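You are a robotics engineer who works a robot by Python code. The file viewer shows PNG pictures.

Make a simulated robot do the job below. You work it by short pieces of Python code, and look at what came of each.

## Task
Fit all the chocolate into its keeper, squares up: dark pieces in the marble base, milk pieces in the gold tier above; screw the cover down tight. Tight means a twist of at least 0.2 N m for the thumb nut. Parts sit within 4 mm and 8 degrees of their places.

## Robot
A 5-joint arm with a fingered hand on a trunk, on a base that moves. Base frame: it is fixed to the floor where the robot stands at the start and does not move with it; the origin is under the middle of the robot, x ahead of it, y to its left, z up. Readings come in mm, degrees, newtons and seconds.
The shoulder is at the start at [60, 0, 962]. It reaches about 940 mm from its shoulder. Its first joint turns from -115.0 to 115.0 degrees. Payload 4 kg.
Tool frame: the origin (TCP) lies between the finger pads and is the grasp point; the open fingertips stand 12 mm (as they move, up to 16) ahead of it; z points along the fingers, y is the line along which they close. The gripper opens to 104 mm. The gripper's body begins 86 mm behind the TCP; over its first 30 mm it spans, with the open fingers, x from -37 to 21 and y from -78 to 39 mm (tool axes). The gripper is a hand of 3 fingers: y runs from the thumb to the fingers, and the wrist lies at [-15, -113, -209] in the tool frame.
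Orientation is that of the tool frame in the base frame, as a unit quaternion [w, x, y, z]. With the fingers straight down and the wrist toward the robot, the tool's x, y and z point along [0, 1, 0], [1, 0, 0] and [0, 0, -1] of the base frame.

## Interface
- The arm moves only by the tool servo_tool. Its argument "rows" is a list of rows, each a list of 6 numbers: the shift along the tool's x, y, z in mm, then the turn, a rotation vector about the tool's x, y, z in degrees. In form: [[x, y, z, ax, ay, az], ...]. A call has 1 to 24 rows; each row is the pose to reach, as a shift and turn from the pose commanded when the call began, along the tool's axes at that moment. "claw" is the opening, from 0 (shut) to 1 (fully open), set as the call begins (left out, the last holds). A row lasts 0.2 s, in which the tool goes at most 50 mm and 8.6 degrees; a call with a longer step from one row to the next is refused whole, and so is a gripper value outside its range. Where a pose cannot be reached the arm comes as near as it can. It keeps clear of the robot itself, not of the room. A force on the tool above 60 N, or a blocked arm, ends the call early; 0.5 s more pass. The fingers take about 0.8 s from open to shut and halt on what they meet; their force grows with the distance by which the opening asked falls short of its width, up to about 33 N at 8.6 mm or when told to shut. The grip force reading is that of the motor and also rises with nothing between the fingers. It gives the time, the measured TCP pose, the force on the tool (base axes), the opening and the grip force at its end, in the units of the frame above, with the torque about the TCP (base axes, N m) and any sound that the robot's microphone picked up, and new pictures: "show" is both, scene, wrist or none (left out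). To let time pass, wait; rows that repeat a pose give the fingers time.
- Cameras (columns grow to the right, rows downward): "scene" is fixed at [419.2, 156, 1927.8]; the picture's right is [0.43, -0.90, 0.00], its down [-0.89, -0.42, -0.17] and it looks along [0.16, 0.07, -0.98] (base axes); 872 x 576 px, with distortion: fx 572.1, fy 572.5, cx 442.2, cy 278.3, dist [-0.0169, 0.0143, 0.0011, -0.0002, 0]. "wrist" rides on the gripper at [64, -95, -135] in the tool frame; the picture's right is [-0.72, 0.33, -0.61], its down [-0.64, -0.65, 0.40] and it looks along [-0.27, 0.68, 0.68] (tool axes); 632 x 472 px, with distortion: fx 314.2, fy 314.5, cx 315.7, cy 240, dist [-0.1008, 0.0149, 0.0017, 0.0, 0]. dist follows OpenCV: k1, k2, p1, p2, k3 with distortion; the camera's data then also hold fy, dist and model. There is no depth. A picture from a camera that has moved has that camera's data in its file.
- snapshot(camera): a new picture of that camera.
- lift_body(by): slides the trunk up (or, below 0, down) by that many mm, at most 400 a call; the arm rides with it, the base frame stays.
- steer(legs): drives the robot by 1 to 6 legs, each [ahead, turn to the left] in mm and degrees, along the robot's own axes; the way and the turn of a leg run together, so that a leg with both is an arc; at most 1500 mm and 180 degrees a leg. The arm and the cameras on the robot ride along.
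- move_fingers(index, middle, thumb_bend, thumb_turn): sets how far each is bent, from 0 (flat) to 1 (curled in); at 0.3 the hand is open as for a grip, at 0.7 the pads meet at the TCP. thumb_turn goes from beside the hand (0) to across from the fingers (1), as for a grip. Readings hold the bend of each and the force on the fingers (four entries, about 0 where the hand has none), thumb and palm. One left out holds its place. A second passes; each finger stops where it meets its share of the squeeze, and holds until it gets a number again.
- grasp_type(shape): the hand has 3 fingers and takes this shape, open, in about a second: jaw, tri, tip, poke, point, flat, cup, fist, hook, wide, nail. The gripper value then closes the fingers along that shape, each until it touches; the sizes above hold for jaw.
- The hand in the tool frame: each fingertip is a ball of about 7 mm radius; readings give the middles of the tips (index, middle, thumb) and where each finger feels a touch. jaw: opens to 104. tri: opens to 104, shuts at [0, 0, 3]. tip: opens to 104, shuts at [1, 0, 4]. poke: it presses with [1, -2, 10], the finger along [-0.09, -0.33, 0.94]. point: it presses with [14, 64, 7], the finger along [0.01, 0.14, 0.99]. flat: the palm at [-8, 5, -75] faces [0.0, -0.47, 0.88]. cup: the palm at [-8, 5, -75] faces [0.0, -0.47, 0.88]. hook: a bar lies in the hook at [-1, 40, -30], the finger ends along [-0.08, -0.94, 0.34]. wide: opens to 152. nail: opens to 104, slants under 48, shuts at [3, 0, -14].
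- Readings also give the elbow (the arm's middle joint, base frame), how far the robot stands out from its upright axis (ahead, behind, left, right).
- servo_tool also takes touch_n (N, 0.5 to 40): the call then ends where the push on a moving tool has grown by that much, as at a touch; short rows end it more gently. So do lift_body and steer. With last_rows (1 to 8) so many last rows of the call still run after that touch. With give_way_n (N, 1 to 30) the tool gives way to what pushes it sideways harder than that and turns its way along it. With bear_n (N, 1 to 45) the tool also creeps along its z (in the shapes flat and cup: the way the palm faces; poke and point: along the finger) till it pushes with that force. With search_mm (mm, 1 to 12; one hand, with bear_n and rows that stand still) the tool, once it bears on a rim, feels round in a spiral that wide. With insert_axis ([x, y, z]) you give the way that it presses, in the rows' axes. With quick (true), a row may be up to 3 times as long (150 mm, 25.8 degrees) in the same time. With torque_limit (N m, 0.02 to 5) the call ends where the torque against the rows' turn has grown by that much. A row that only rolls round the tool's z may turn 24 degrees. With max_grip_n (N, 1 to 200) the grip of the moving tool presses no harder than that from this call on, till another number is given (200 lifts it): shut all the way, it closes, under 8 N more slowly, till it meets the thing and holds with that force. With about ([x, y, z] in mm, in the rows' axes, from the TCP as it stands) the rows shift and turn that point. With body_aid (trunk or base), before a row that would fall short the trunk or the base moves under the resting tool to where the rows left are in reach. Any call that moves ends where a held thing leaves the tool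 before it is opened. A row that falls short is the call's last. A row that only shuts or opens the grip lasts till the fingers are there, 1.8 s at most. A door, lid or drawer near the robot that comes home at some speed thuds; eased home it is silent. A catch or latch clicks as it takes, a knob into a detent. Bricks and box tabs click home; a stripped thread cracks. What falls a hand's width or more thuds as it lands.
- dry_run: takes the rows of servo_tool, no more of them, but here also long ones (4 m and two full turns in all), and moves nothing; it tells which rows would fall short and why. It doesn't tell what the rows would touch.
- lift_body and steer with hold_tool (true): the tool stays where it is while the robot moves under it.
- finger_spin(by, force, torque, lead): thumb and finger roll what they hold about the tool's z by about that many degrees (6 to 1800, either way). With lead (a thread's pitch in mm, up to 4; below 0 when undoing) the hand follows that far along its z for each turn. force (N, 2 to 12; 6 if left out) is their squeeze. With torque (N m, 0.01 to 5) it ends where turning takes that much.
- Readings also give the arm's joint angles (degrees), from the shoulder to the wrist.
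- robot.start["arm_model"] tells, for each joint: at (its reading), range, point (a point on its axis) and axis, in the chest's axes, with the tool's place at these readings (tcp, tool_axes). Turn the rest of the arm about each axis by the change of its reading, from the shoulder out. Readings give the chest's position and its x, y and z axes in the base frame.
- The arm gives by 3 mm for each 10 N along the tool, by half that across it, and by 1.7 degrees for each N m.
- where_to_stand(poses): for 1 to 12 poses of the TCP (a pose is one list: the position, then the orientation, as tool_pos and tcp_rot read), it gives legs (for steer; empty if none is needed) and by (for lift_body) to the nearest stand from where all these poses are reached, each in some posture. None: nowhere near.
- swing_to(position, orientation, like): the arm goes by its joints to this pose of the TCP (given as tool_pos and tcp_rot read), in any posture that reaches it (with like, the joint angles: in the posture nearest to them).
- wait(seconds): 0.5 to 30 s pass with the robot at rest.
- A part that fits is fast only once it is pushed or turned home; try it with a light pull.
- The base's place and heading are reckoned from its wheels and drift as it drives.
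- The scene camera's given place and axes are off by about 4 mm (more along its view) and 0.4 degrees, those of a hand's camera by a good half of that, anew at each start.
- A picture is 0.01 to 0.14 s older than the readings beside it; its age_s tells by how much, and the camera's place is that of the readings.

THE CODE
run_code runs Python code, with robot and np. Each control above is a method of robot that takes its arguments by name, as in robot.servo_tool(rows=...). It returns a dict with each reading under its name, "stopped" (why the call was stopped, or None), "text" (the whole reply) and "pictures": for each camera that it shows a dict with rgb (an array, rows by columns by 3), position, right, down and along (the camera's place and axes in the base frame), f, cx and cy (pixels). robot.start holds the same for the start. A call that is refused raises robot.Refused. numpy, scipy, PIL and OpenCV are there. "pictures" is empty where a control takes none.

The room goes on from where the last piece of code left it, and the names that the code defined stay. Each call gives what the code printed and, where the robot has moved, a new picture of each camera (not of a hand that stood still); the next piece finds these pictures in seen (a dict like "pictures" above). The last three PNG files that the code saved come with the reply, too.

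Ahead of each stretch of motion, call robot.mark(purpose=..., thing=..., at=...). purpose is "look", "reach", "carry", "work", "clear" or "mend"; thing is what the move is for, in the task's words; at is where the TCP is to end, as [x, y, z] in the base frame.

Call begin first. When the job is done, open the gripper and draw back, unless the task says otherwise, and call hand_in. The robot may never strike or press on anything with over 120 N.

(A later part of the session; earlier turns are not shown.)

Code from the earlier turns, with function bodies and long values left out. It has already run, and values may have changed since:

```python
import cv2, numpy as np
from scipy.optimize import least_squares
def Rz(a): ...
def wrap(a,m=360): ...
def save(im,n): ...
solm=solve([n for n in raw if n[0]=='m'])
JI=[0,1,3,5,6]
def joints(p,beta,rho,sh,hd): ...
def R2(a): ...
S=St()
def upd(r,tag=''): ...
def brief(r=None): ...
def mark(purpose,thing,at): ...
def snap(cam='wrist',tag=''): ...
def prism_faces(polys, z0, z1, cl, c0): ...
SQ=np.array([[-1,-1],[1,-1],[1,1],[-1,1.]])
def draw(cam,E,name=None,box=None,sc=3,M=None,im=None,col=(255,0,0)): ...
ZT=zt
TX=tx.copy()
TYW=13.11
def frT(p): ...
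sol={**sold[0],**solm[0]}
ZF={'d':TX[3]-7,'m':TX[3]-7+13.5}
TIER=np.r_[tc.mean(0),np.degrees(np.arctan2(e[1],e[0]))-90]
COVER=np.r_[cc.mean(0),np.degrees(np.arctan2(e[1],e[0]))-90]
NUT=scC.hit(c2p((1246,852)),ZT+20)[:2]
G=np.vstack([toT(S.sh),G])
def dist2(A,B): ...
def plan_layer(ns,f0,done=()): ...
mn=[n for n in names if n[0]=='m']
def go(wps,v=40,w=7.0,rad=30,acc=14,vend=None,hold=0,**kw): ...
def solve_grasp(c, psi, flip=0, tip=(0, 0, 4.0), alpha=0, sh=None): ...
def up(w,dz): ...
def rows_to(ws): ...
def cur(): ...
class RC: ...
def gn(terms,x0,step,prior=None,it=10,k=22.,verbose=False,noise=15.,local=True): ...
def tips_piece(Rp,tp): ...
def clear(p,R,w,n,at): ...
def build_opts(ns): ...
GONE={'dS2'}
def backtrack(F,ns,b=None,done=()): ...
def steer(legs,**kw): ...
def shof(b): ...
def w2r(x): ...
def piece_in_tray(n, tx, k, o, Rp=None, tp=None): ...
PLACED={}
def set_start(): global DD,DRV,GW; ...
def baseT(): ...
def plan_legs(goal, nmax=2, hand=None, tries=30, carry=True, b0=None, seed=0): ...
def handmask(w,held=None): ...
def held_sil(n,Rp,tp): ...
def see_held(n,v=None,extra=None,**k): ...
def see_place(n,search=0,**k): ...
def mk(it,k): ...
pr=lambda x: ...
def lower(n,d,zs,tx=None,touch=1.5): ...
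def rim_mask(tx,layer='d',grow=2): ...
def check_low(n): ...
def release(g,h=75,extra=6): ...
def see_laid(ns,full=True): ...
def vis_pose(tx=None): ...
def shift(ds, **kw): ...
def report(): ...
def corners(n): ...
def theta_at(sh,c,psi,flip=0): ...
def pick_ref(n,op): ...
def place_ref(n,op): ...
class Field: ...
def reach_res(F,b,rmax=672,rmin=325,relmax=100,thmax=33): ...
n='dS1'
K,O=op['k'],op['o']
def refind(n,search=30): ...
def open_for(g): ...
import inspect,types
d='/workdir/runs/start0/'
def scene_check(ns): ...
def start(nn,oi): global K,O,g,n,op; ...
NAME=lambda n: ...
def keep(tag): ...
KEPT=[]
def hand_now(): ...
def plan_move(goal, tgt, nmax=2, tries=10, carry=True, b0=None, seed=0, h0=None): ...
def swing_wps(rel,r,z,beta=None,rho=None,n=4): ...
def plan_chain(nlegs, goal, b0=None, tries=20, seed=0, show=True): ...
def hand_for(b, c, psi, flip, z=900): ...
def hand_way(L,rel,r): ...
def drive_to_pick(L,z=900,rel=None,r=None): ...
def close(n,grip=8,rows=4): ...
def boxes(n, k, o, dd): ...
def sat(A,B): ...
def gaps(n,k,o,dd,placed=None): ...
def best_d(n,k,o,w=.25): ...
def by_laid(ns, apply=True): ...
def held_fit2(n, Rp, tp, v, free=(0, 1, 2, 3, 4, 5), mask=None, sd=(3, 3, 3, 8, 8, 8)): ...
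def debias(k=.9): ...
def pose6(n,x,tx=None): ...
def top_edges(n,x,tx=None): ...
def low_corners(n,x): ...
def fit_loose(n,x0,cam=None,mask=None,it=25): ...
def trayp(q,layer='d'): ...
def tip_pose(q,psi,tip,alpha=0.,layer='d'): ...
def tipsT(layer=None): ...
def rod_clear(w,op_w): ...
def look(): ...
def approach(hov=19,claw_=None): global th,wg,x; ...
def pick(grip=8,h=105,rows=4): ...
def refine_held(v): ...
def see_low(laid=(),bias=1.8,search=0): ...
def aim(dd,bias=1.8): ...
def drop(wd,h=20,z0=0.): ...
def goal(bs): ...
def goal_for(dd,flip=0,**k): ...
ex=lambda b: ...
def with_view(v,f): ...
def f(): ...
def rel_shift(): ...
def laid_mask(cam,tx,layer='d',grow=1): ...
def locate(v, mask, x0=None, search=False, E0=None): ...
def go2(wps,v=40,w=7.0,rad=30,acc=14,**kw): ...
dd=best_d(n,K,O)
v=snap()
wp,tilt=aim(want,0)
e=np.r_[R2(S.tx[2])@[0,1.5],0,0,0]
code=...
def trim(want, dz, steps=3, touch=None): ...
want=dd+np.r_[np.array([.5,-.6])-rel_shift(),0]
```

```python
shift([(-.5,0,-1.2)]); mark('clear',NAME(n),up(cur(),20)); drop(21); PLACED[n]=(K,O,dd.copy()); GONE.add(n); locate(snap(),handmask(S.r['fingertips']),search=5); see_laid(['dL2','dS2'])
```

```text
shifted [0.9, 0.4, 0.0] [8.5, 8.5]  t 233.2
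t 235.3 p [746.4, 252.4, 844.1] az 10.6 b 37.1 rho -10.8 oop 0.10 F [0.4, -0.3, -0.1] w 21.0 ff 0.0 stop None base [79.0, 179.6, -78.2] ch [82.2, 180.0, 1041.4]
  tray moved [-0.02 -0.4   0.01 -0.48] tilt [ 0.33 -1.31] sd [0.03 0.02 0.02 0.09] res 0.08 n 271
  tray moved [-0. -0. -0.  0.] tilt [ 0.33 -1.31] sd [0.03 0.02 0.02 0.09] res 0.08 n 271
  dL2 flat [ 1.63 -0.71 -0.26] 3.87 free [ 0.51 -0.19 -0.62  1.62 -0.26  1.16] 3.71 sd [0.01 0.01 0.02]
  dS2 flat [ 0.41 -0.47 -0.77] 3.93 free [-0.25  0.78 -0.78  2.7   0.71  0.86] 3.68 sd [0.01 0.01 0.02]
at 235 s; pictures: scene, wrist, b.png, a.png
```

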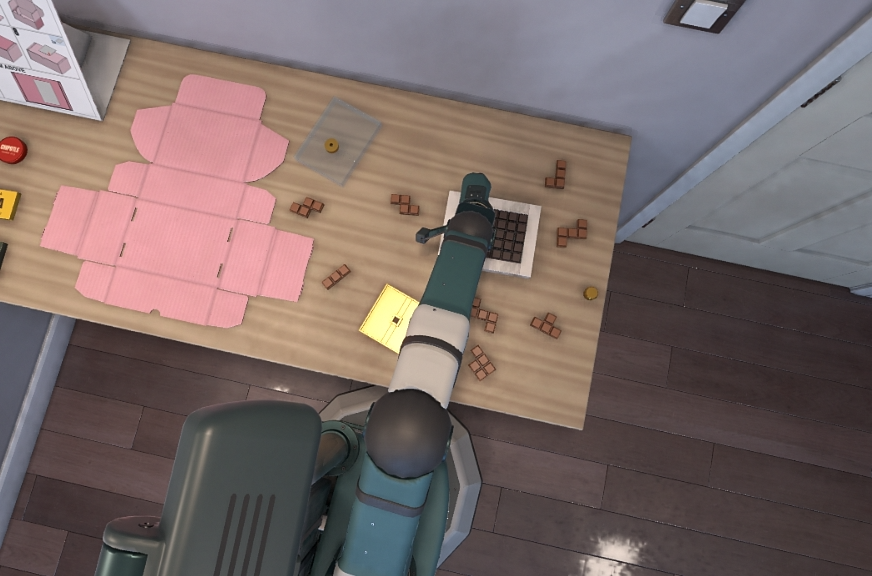

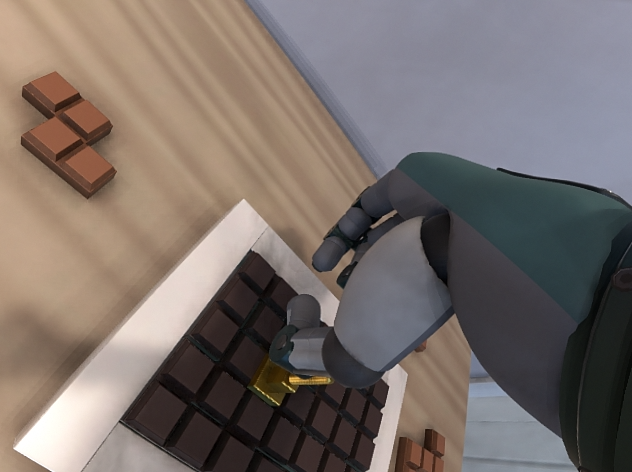

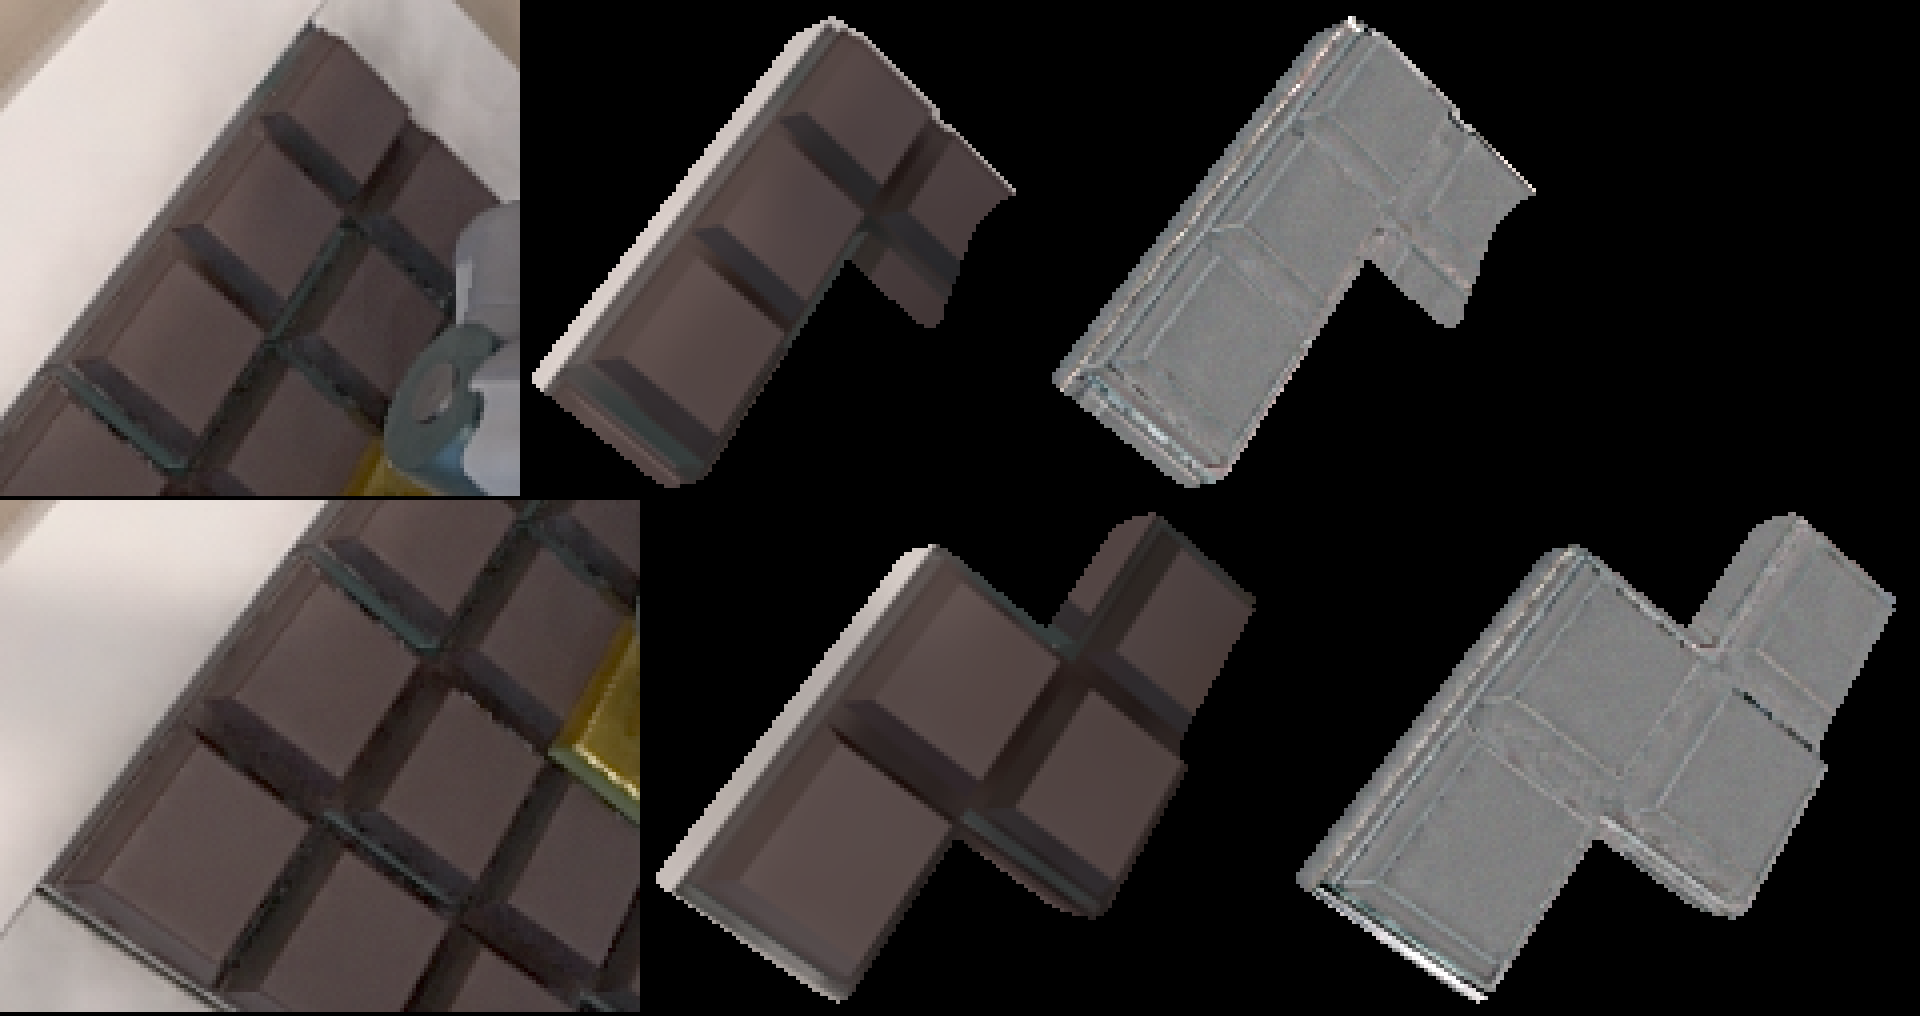

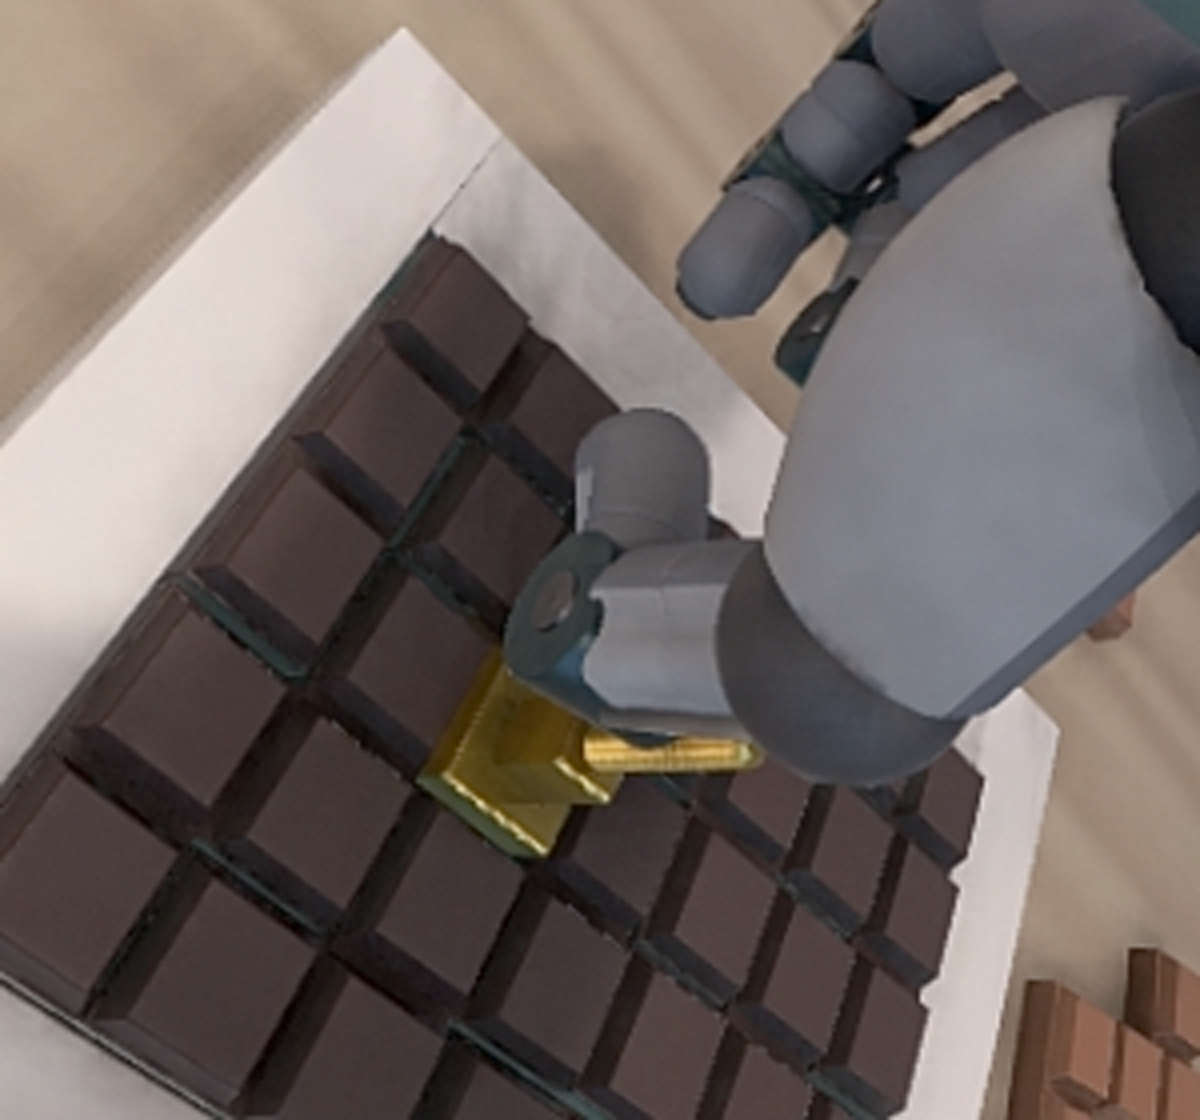

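```python
PLACED['dS2']=(*PLACED['dS2'][:2],np.array([-.18,.36,-.6])); PLACED['dL2']=(K,O,np.array([.9,.1,-.2]))
print([(i,t) for i,(t,c,r) in enumerate(KEPT)],TIER,COVER,NUT)
TV=[c for t,c,r in KEPT if t=='tier']; ims=[]
for c in TV:
    p=c.proj(np.r_[TIER[:2],ZT]); x0=int(np.clip(p[0]-110,0,412)); y0=int(np.clip(p[1]-90,0,292)); ims.append(cv2.resize(c.im[y0:y0+180,x0:x0+220],None,fx=4,fy=4,interpolation=cv2.INTER_CUBIC)); print(x0,y0)
save(np.vstack([np.hstack(ims[:2]),np.hstack(ims[2:4])]),'a.png')
```

```text
[(0, 'cover'), (1, 'cover'), (2, 'nut'), (3, 'tier'), (4, 'tier'), (5, 'cover'), (6, 'cover'), (7, 'tier'), (8, 'cover'), (9, 'tier'), (10, 'cover')] [488.05 268.19  -5.17] [769.86 556.53  85.69] [700.53 -35.39]
0 0
0 0
155 0
160 0
at 235 s; pictures: a.png
```

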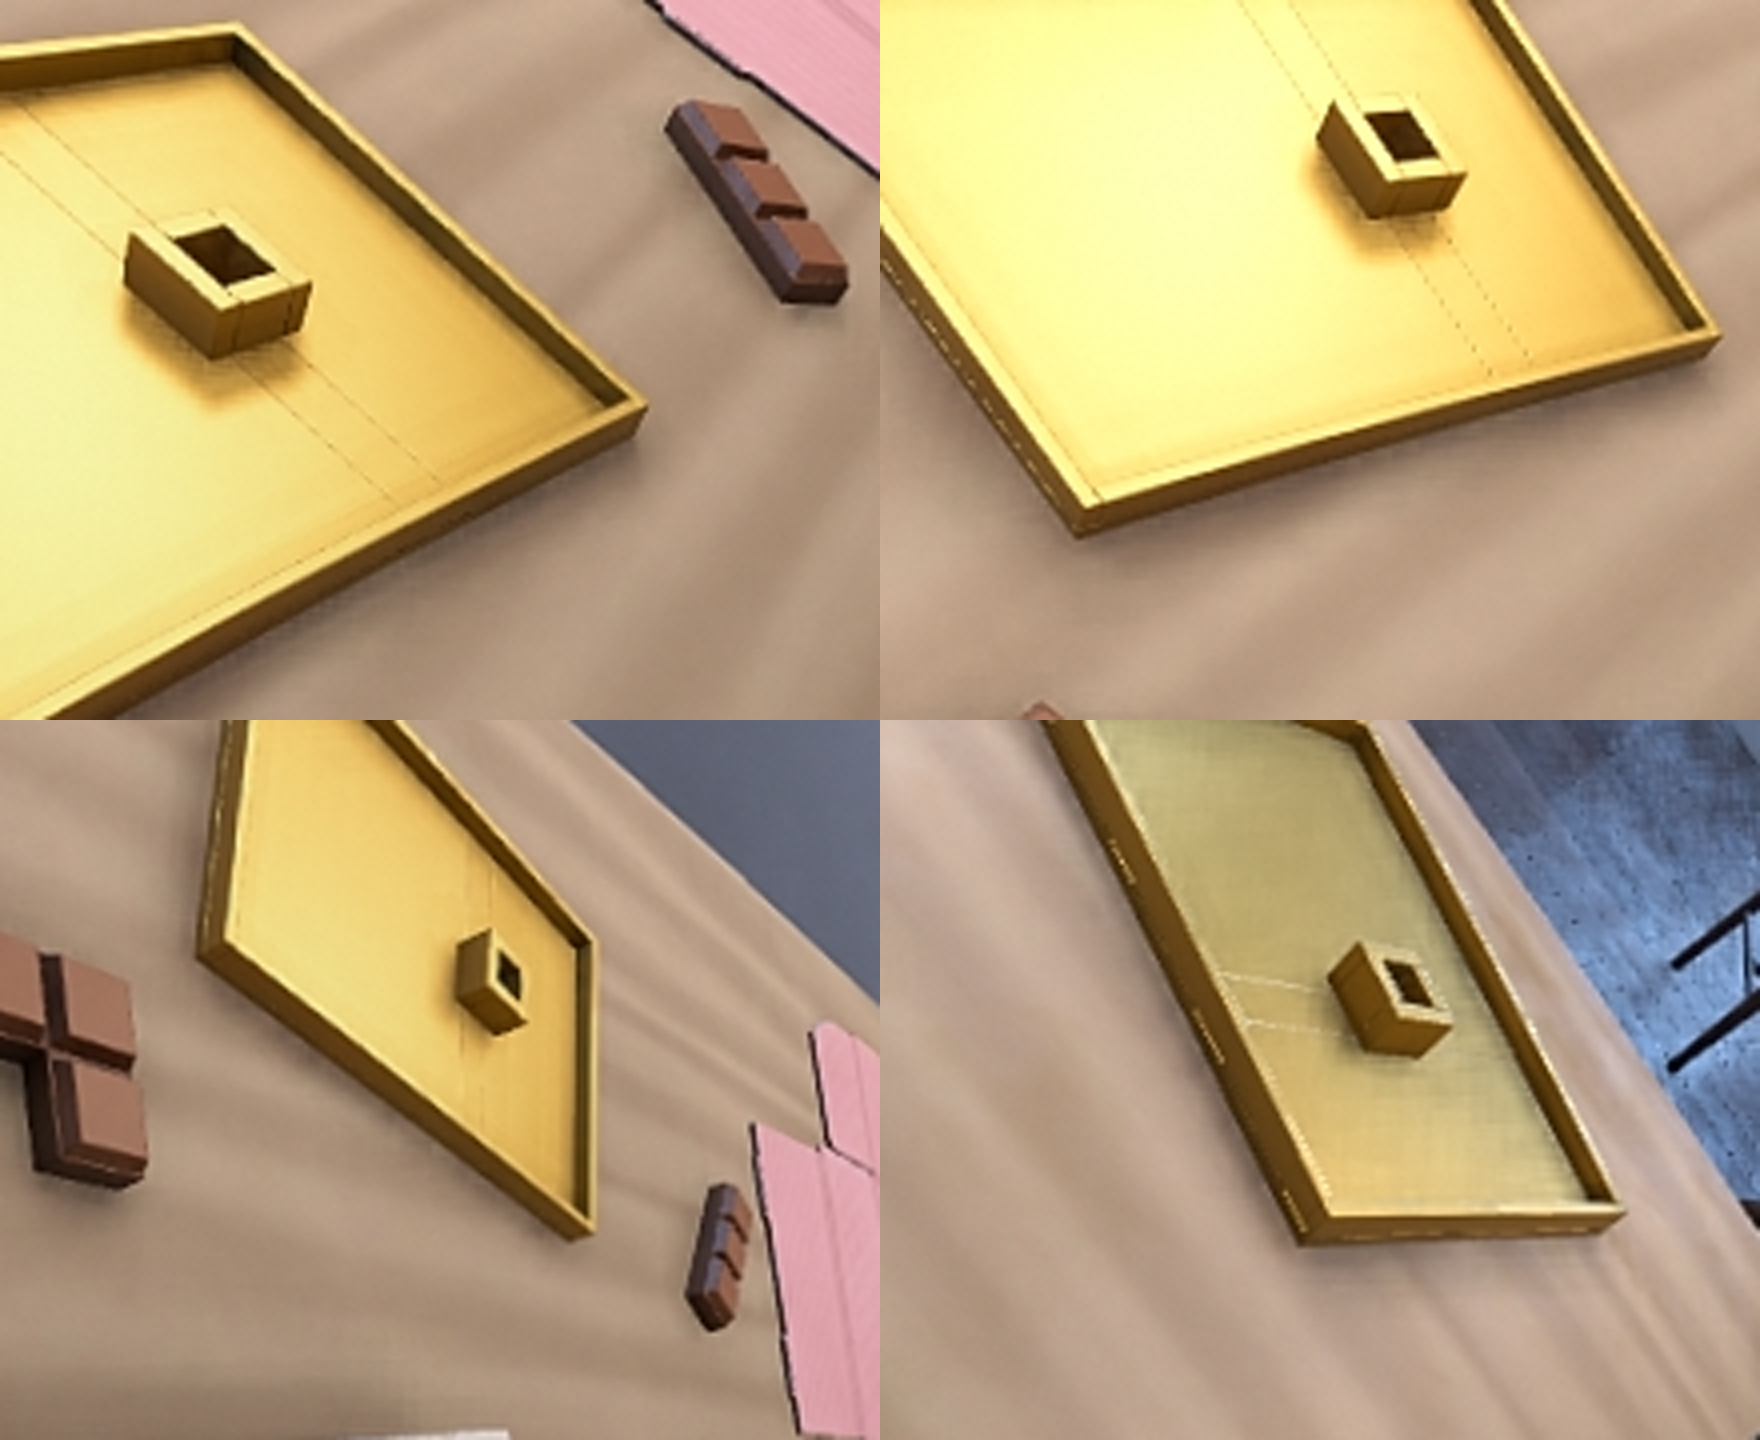

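```python
code='''
TD=dict(ix=50.5,iy=70.6,t=3.,H=9.,f=2.,s=9.45,hs=14.,hh=5.)
def infront(f,cam):
    q=(f-cam.t)@cam.R; return (q[:,2]>15).all() and (np.hypot(q[:,0],q[:,1])<2.1*q[:,2]).all()
def tier_faces(R,t,cam,D=None,floor=True):
    D=D or TD; cl=R.T@(cam.t-t); qi=SQ*[D['ix'],D['iy']]; qo=SQ*[D['ix']+D['t'],D['iy']+D['t']]; F=[]; z=lambda q,h:np.c_[q,np.full(len(q),h)]
    if floor:
        xs=np.linspace(-D['ix'],D['ix'],5); ys=np.linspace(-D['iy'],D['iy'],7)
        F+=[(z(np.array([[xs[i],ys[j]],[xs[i+1],ys[j]],[xs[i+1],ys[j+1]],[xs[i],ys[j+1]]]),D['f']),1) for i in range(4) for j in range(6)]
    def strips(a,b,c,d_,k):
        m=max(1,int(np.linalg.norm(b-a)/24)); return [(np.array([a+(b-a)*i/m,a+(b-a)*(i+1)/m,d_+(c-d_)*(i+1)/m,d_+(c-d_)*i/m]),k) for i in range(m)]
    for f,c in prism_faces([qi[::-1]],D['f'],D['H'],cl,1)[:-1]: F+=strips(*f,c)
    F+=prism_faces([SQ*D['s']+[0,20]],D['f'],D['hs'],cl,10)+[(z(SQ*D['hh']+[0,20],D['hs']),15)]
    for k in range(4): F+=strips(*z(np.array([qo[k],qo[(k+1)%4],qi[(k+1)%4],qi[k]]),D['H']),16+k)
    for f,c in prism_faces([qo],0,D['H'],cl,20)[:-1]: F+=strips(*f,c)
    F=[(f@R.T+t,c) for f,c in F]; return [(f,c) for f,c in F if infront(f,cam)]
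'''
open(d+'lib29.py','w').write(code); exec(code)
keys=list(TD); HM=[handmask(r['fingertips']) for t,c,r in KEPT if t=='tier']
def show_tier(cs,xs,name='a.png'):
    ims=[]
    for c,x_ in zip(cs,xs):
        p=c.proj(np.r_[x_[:2],ZT]); x0=int(np.clip(p[0]-110,0,412)); y0=int(np.clip(p[1]-90,0,292)); F=[f for f,k in tier_faces(Rz(x_[2]),np.r_[x_[:2],x_[3]],c,floor=False)]
        ims.append(draw(c,[(f[i],f[(i+1)%4]) for f in F for i in range(4)],None,(x0,y0,x0+220,y0+180),4))
    save(np.vstack([np.hstack(ims[:2]),np.hstack(ims[2:4])]),name)
xs=[]
for c,m_ in zip(TV,HM):
    f=lambda x,cc:tier_faces(Rz(x[2]),np.r_[x[:2],x[3]],cc); x_=np.r_[TIER,ZT]
    for m in (10,5): x_,sd,cc=gn([(RC(c,f,x_,mask=m_,m=m,ss=3),[0,1,2])],x_,[.5,.5,.4,.5],it=12,local=False)
    print(x_,cc); xs.append(x_)
show_tier(TV,xs)
```

```text
[486.43 264.81  -4.51 799.85] 15.278599538133872
[487.12 264.99  -4.69 799.85] 13.032719804531933
[486.64 267.26  -4.1  799.85] 15.207032645945695
[487.03 267.69  -5.1  799.85] 14.280543847035903
at 235 s; pictures: a.png
```

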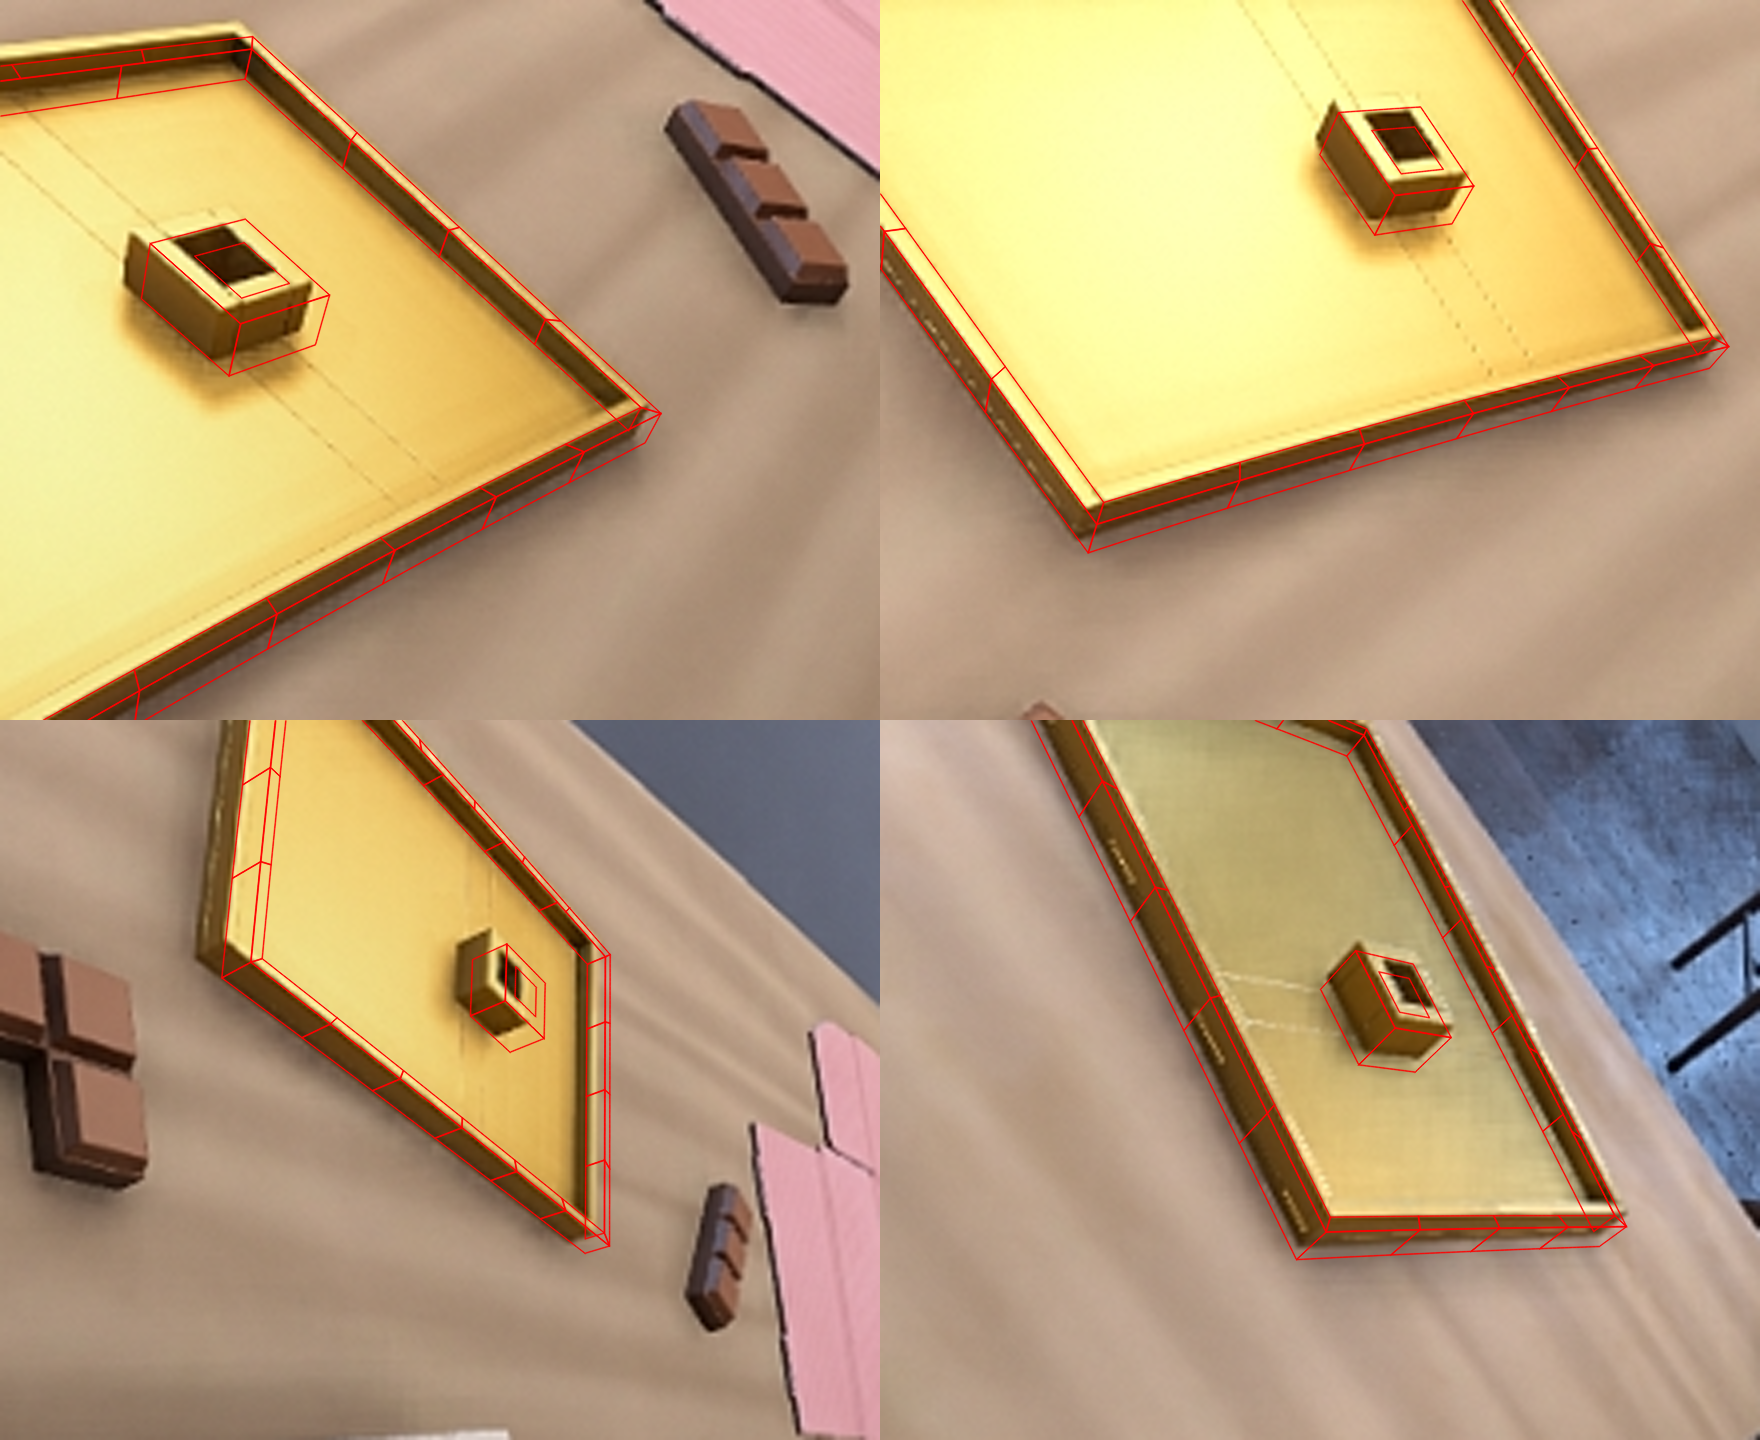

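```python
org=[(0,0),(0,0),(155,0),(160,0)]
def P3(k,D):
    kind,sx,sy,lev=k
    if kind=='o': return np.array([sx*(D['ix']+D['t']),sy*(D['iy']+D['t']),D['H']*lev])
    return np.array([sx*D['s'],20+sy*D['s'],D['hs'] if lev else D['f']])
obs=[{('o',-1,1,1):(241,22),('o',1,1,1):(649,405),('o',1,1,0):(637,436),('s',-1,-1,1):(132,231),('s',1,-1,1):(222,303),('s',1,1,1):(313,282),('s',1,-1,0):(213,358)},
{('o',1,-1,1):(207,513),('o',1,-1,0):(198,537),('o',1,1,1):(842,336),('s',-1,-1,1):(454,99),('s',1,-1,1):(504,184),('s',1,1,1):(587,172)},
{('o',1,-1,1):(222,221),('o',1,-1,0):(196,237),('o',1,1,1):(598,513),('o',-1,1,1):(599,220)},
{('o',1,1,1):(450,497),('o',1,1,0):(420,526),('o',-1,1,1):(746,494),('o',-1,-1,1):(492,2)}]
for i in range(4):
    def r_(x): return np.r_[np.concatenate([TV[i].proj(Rz(x[2])@P3(k,TD)+[x[0],x[1],x[3]])-((np.array(u)+.5)/4-.5+org[i]) for k,u in obs[i].items()]),(x[3]-ZT)/2]
    o=least_squares(r_,np.r_[TIER,ZT]); xs[i]=o.x; print(o.x,np.abs(o.fun).max())
nk=len(keys); y=np.r_[[TD[k] for k in keys],np.concatenate(xs)]; y0=y.copy()
def mkf(i): return lambda y,cc:tier_faces(Rz(y[nk+4*i+2]),y[nk+4*i+np.array([0,1,3])],cc,dict(zip(keys,y[:nk])))
pr=lambda y:np.r_[(y[:2]-[50.5,70.6])/.15,(y[2:nk]-y0[2:nk])/2,(y[nk+3::4]-ZT)/1.5]
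for rep in range(2):
    terms=[(RC(TV[i],mkf(i),y,mask=HM[i],m=4,ss=4),list(range(nk))+list(range(nk+4*i,nk+4*i+4))) for i in range(4)]
    y,sd,cc=gn(terms,y,np.r_[[.3]*nk,[.3,.3,.25,.3]*4],prior=pr,it=8,k=30); print(dict(zip(keys,y[:nk].round(2))),cc); print(y[nk:].reshape(4,4))
TD=dict(zip(keys,y[:nk])); xs=list(y[nk:].reshape(4,4)); show_tier(TV,xs); save(terms[0][0].pic(y,3),'b.png')
```

```text
[483.39 264.14  -5.08 800.91] 1.2447257053018461
[484.63 265.05  -4.61 800.19] 0.8357995700348795
[486.13 259.52  -4.04 800.19] 0.5578458509427833
[483.92 265.15  -5.16 800.04] 0.5958114030124761
{'ix': np.float64(50.97), 'iy': np.float64(71.0), 't': np.float64(2.61), 'H': np.float64(9.93), 'f': np.float64(3.05), 's': np.float64(9.43), 'hs': np.float64(15.06), 'hh': np.float64(5.36)} 4.723310338282579
[[484.08 262.79  -4.59 800.65]
 [484.56 264.87  -4.75 799.88]
 [484.76 260.82  -4.28 797.77]
 [484.27 265.06  -4.94 799.44]]
{'ix': np.float64(51.02), 'iy': np.float64(70.98), 't': np.float64(2.53), 'H': np.float64(9.96), 'f': np.float64(3.06), 's': np.float64(9.43), 'hs': np.float64(15.05), 'hh': np.float64(5.38)} 4.7247813194531
[[484.16 262.66  -4.6  800.77]
 [484.74 264.56  -4.76 800.2 ]
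 [484.61 260.92  -4.29 797.61]
 [484.59 265.23  -4.94 799.59]]
at 235 s; pictures: a.png, b.png
```

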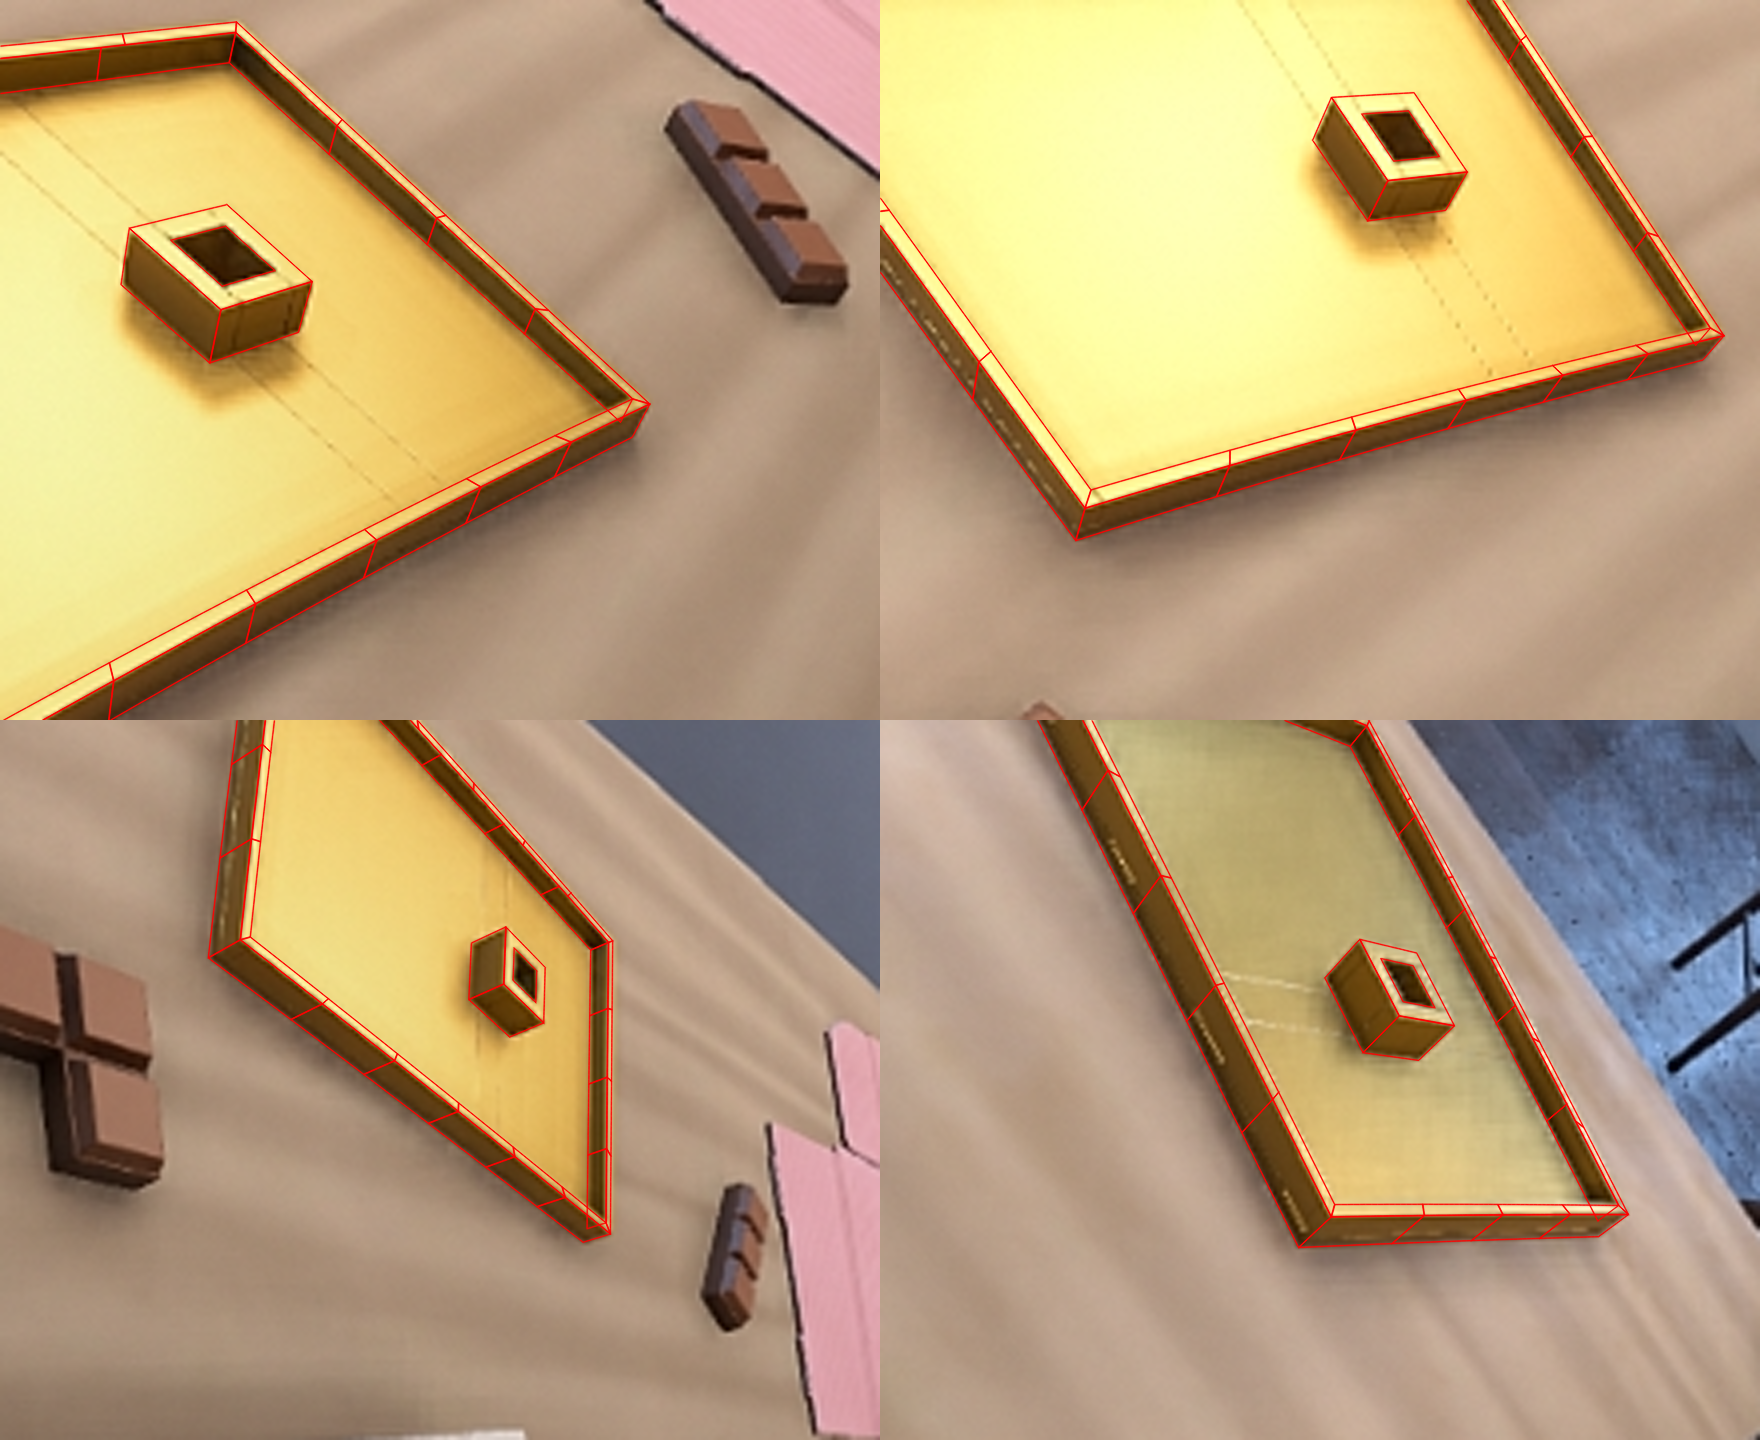

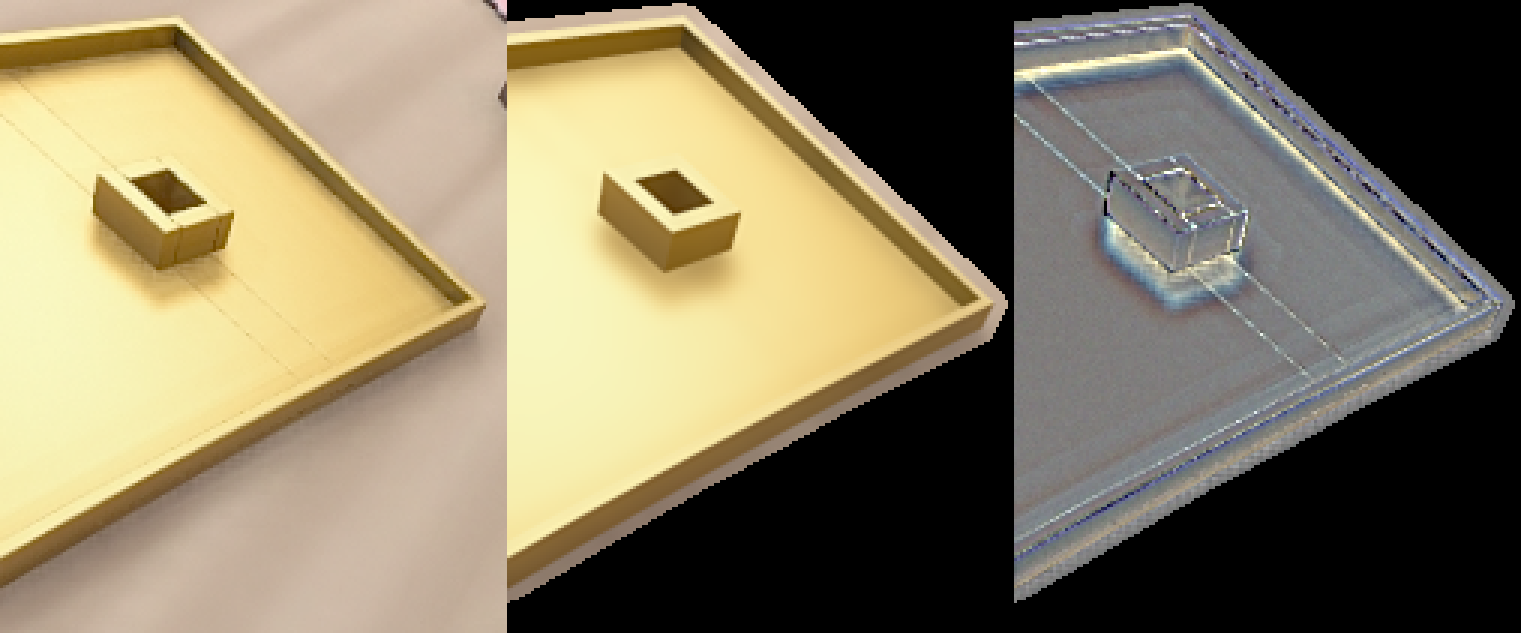

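```python
TIER=np.array([484.5,264.3,-4.75]); ZF['m']=ZF['d']+15; RIMH=7.; TIN=np.array([50.9,70.9]); TOUT=np.array([53.5,73.5]); TD.update(ix=50.9,iy=70.9,t=2.6,H=10,f=3,s=9.45,hs=15,hh=5.35)
src=inspect.getsource(clear).replace("        if n[0]=='d': d.append","        if n[0]=='m': d.append(sd_box(P_,TX[:2],TX[2],TOUT,ZF['m']+12)-r)\n        if n[0]=='d': d.append"); exec(src)
src=inspect.getsource(build_opts).replace("g['off']>14.5","g['off']>19.5"); open(d+'lib30.py','w').write(src); exec(src)
print(mn,{m:sorted(sol[m][0]) for m in mn}); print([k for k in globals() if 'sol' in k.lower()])
import time; t0=time.time()
f0=set_start(); G[0]=[125,0]; GW=frT(G); DD=dist2(G,G); DRV=np.where(DD<1,0,1+DD/500).astype(np.float32)
build_opts(mn); print(time.time()-t0); F=plan_layer(mn,f0,()); pl=backtrack(F,mn,None,()); print(time.time()-t0)
```

```text
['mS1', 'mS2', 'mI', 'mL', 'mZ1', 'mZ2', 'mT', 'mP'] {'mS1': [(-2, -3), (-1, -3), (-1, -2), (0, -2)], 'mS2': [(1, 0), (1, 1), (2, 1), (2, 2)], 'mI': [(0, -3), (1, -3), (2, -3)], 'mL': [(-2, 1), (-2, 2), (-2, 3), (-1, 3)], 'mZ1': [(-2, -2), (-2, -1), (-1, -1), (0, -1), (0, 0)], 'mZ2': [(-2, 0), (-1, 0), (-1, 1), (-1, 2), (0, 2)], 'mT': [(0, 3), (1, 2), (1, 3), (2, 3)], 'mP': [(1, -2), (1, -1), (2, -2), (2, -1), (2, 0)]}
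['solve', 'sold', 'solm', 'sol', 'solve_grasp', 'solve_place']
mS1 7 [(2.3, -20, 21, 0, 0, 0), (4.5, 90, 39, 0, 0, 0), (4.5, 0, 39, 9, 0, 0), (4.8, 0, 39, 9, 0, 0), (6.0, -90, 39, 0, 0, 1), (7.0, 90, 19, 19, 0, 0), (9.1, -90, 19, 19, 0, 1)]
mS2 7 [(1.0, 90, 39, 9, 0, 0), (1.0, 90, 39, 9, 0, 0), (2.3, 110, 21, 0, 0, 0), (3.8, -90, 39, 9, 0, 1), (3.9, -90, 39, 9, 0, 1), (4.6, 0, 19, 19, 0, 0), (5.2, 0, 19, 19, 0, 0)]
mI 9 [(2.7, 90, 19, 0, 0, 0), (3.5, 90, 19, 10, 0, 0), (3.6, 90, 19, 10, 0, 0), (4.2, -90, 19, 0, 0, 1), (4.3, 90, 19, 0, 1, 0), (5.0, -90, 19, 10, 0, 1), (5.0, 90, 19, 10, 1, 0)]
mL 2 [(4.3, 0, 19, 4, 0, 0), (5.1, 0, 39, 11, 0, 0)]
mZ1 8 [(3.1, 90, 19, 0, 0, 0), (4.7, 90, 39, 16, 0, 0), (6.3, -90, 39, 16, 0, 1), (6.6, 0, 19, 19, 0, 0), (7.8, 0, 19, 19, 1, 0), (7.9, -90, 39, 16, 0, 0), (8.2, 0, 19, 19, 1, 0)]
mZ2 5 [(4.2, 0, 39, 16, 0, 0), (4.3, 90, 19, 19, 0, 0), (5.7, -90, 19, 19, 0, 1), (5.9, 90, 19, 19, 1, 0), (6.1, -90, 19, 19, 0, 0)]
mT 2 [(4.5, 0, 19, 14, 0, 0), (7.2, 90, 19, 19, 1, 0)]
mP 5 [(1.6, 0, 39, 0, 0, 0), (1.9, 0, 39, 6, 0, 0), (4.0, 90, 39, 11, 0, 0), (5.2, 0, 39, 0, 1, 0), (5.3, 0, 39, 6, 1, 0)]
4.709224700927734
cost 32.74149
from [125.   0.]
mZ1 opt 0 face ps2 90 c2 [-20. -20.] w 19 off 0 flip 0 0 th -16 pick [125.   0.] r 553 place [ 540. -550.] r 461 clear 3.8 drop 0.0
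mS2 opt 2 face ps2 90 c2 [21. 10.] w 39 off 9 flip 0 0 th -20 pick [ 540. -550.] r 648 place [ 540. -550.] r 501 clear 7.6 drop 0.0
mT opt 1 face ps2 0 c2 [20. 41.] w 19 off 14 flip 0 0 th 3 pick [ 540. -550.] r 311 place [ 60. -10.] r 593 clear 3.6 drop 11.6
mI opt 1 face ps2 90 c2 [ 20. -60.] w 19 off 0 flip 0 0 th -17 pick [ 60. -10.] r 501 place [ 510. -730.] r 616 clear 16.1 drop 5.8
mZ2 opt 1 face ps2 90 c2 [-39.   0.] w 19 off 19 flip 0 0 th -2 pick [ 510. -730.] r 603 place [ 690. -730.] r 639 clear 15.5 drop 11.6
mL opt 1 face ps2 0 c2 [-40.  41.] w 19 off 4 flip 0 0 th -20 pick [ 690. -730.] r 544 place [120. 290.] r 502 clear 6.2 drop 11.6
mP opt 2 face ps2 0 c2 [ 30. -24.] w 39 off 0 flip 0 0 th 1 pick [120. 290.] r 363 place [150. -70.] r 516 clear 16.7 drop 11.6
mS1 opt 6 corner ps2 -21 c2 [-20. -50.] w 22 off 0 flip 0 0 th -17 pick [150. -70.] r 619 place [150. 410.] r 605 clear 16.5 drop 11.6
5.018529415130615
at 235 s; pictures: none, as the robot has not moved
```

```python
print(type(solm),len(solm)); print(solm[0] if isinstance(solm,list) else None); print(sol['mS1'])
```

```text
<class 'list'> 1
{'mS1': (frozenset({(-1, -3), (-2, -3), (-1, -2), (0, -2)}), 1, (-2, -3)), 'mZ1': (frozenset({(-2, -2), (-2, -1), (-1, -1), (0, 0), (0, -1)}), 1, (0, 0)), 'mZ2': (frozenset({(-1, 1), (-1, 0), (-2, 0), (0, 2), (-1, 2)}), 0, (0, 2)), 'mL': (frozenset({(-2, 1), (-1, 3), (-2, 2), (-2, 3)}), 3, (-2, 1)), 'mI': (frozenset({(2, -3), (0, -3), (1, -3)}), 0, (0, -3)), 'mT': (frozenset({(2, 3), (1, 2), (0, 3), (1, 3)}), 3, (2, 3)), 'mP': (frozenset({(2, -1), (2, -2), (2, 0), (1, -2), (1, -1)}), 0, (2, 0)), 'mS2': (frozenset({(1, 0), (1, 1), (2, 1), (2, 2)}), 0, (2, 2))}
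(frozenset({(-1, -3), (-2, -3), (-1, -2), (0, -2)}), 1, (-2, -3))
at 235 s; pictures: none, as the robot has not moved
```

```python
code='''
class Field2(Field):
    def __init__(s,c,psi,flip,tip,alpha=0):
        s.th=np.arange(-50,50.1,1); Rs=[grasp_ori(psi,t,alpha) for t in s.th]; s.w=toT(np.array([c+R@(WR-tip) for R in Rs])); a=toT(np.array([R@AX for R in Rs]))*(-1 if flip else 1); s.az=np.arctan2(a[:,1],a[:,0])
'''
open(d+'lib31.py','w').write(code); exec(code)
TIPW=np.array([-1.5,0,2.])
cT1=np.r_[TIER[:2]+R2(TIER[2])@[0,.7],ZT+7]; cT2=np.r_[TX[:2]+R2(TX[2])@[0,.7],ZF['d']+19]
FT1,FT2=Field2(cT1,TIER[2],0,TIPW),Field2(cT2,TX[2],0,TIPW)
def goal(bs):
    a,b=bs; sa,sb=shof(a),shof(b)
    return np.r_[reach_res(FT1,a,rmin=315),reach_res(FT2,b),(FT1(sa)[0]-FT2(sb)[0])*2,FT1(sa)[0]/3]
L,E_,c=plan_chain([1,1],goal,tries=8); print([np.round(F_(shof(b)),0) for F_,b in ((FT1,E_[0]),(FT2,E_[1]))])
sh=frT(shof(E_[0])); w,th=solve_grasp(cT1,TIER[2],0,tip=TIPW,sh=np.r_[sh,1041]); dd_=w[:2]-sh; rel=wrap(np.degrees(np.arctan2(dd_[1],dd_[0]))-E_[0][2]-TYW); r_=np.linalg.norm(dd_)
print(w,th,rel,r_,joints(w[:3],w[3],w[4],np.r_[sh,1041],E_[0][2]+TYW),joints(w[:3]+[0,0,100],w[3],w[4],np.r_[sh,1041],E_[0][2]+TYW)); hand_way(L[:1],rel,r_);
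```

```text
cost 2.0 [[-170.0, 18.0], [279.0, -7.0]] ends [[108.0, 332.0, -75.0], [162.0, 58.0, -82.0]] sh [[123.0, 274.0], [170.0, -1.0]] goal [0.0, 0.1, 0.0, 0.0, 0.0, 0.0, 0.0, 0.0, 0.0, 0.0, 0.0, -0.2] clear 4
[array([ -1., 315., -19.]), array([ -1., 462.,   1.])]
[484.68 266.52 808.83  37.01  -1.16] -0.702115006500452 58.548434701876715 428.1735884387284 [-56.62  22.25 138.6  -17.86  -1.16] [-56.62   5.19 137.03   0.77  -1.16]
  hand way [[474.0, -139.0], [494.0, -79.0], [510.0, -18.0], [522.0, 45.0], [530.0, 107.0]] max x 533 base clear 32
at 235 s; pictures: none, as the robot has not moved
```

```python
mark('reach','gold tier',np.r_[w2r(cT1[:2]),ZT+9])
w0=cur(); S_=S.p.copy(); wps=swing_wps(rel,r_,905,w[3],w[4],n=3)
for q in wps: q[2]=905
go([up(w0,60)]+wps,v=45,acc=12,rad=22); steer(L[:1]); upd(robot.grasp_type(shape='wide'),'shape'); brief(); print(S.r['fingertips']); v=snap()
```

```text
t 238.6 p [495.9, -18.7, 907.2] az -21.2 b 37.0 rho -0.7 oop 0.04 F [-0.7, -0.1, -0.3] w 21.0 ff 0.1 stop None base [79.0, 179.6, -78.2] ch [82.1, 180.0, 1041.4]
t 240.4 p [478.2, 269.5, 907.2] az -4.7 b 37.0 rho -1.0 oop 0.36 F [0.1, -0.6, -0.2] w 21.0 ff 0.0 stop None base [21.2, 343.1, -61.1] ch [21.9, 340.9, 1041.3]
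t 241.3 p [478.3, 270.0, 907.2] az -4.5 b 37.0 rho -1.0 oop 0.13 F [0.3, 0.4, 0.5] w 148.9 ff 0.0 stop None base [21.3, 343.0, -61.1] ch [21.9, 341.1, 1041.3]
[[5.2, 80.8, -12.9], [-10.8, 76.4, -10.3], [-2.1, -82.8, -12.2]]
at 241 s; pictures: scene, wrist
```

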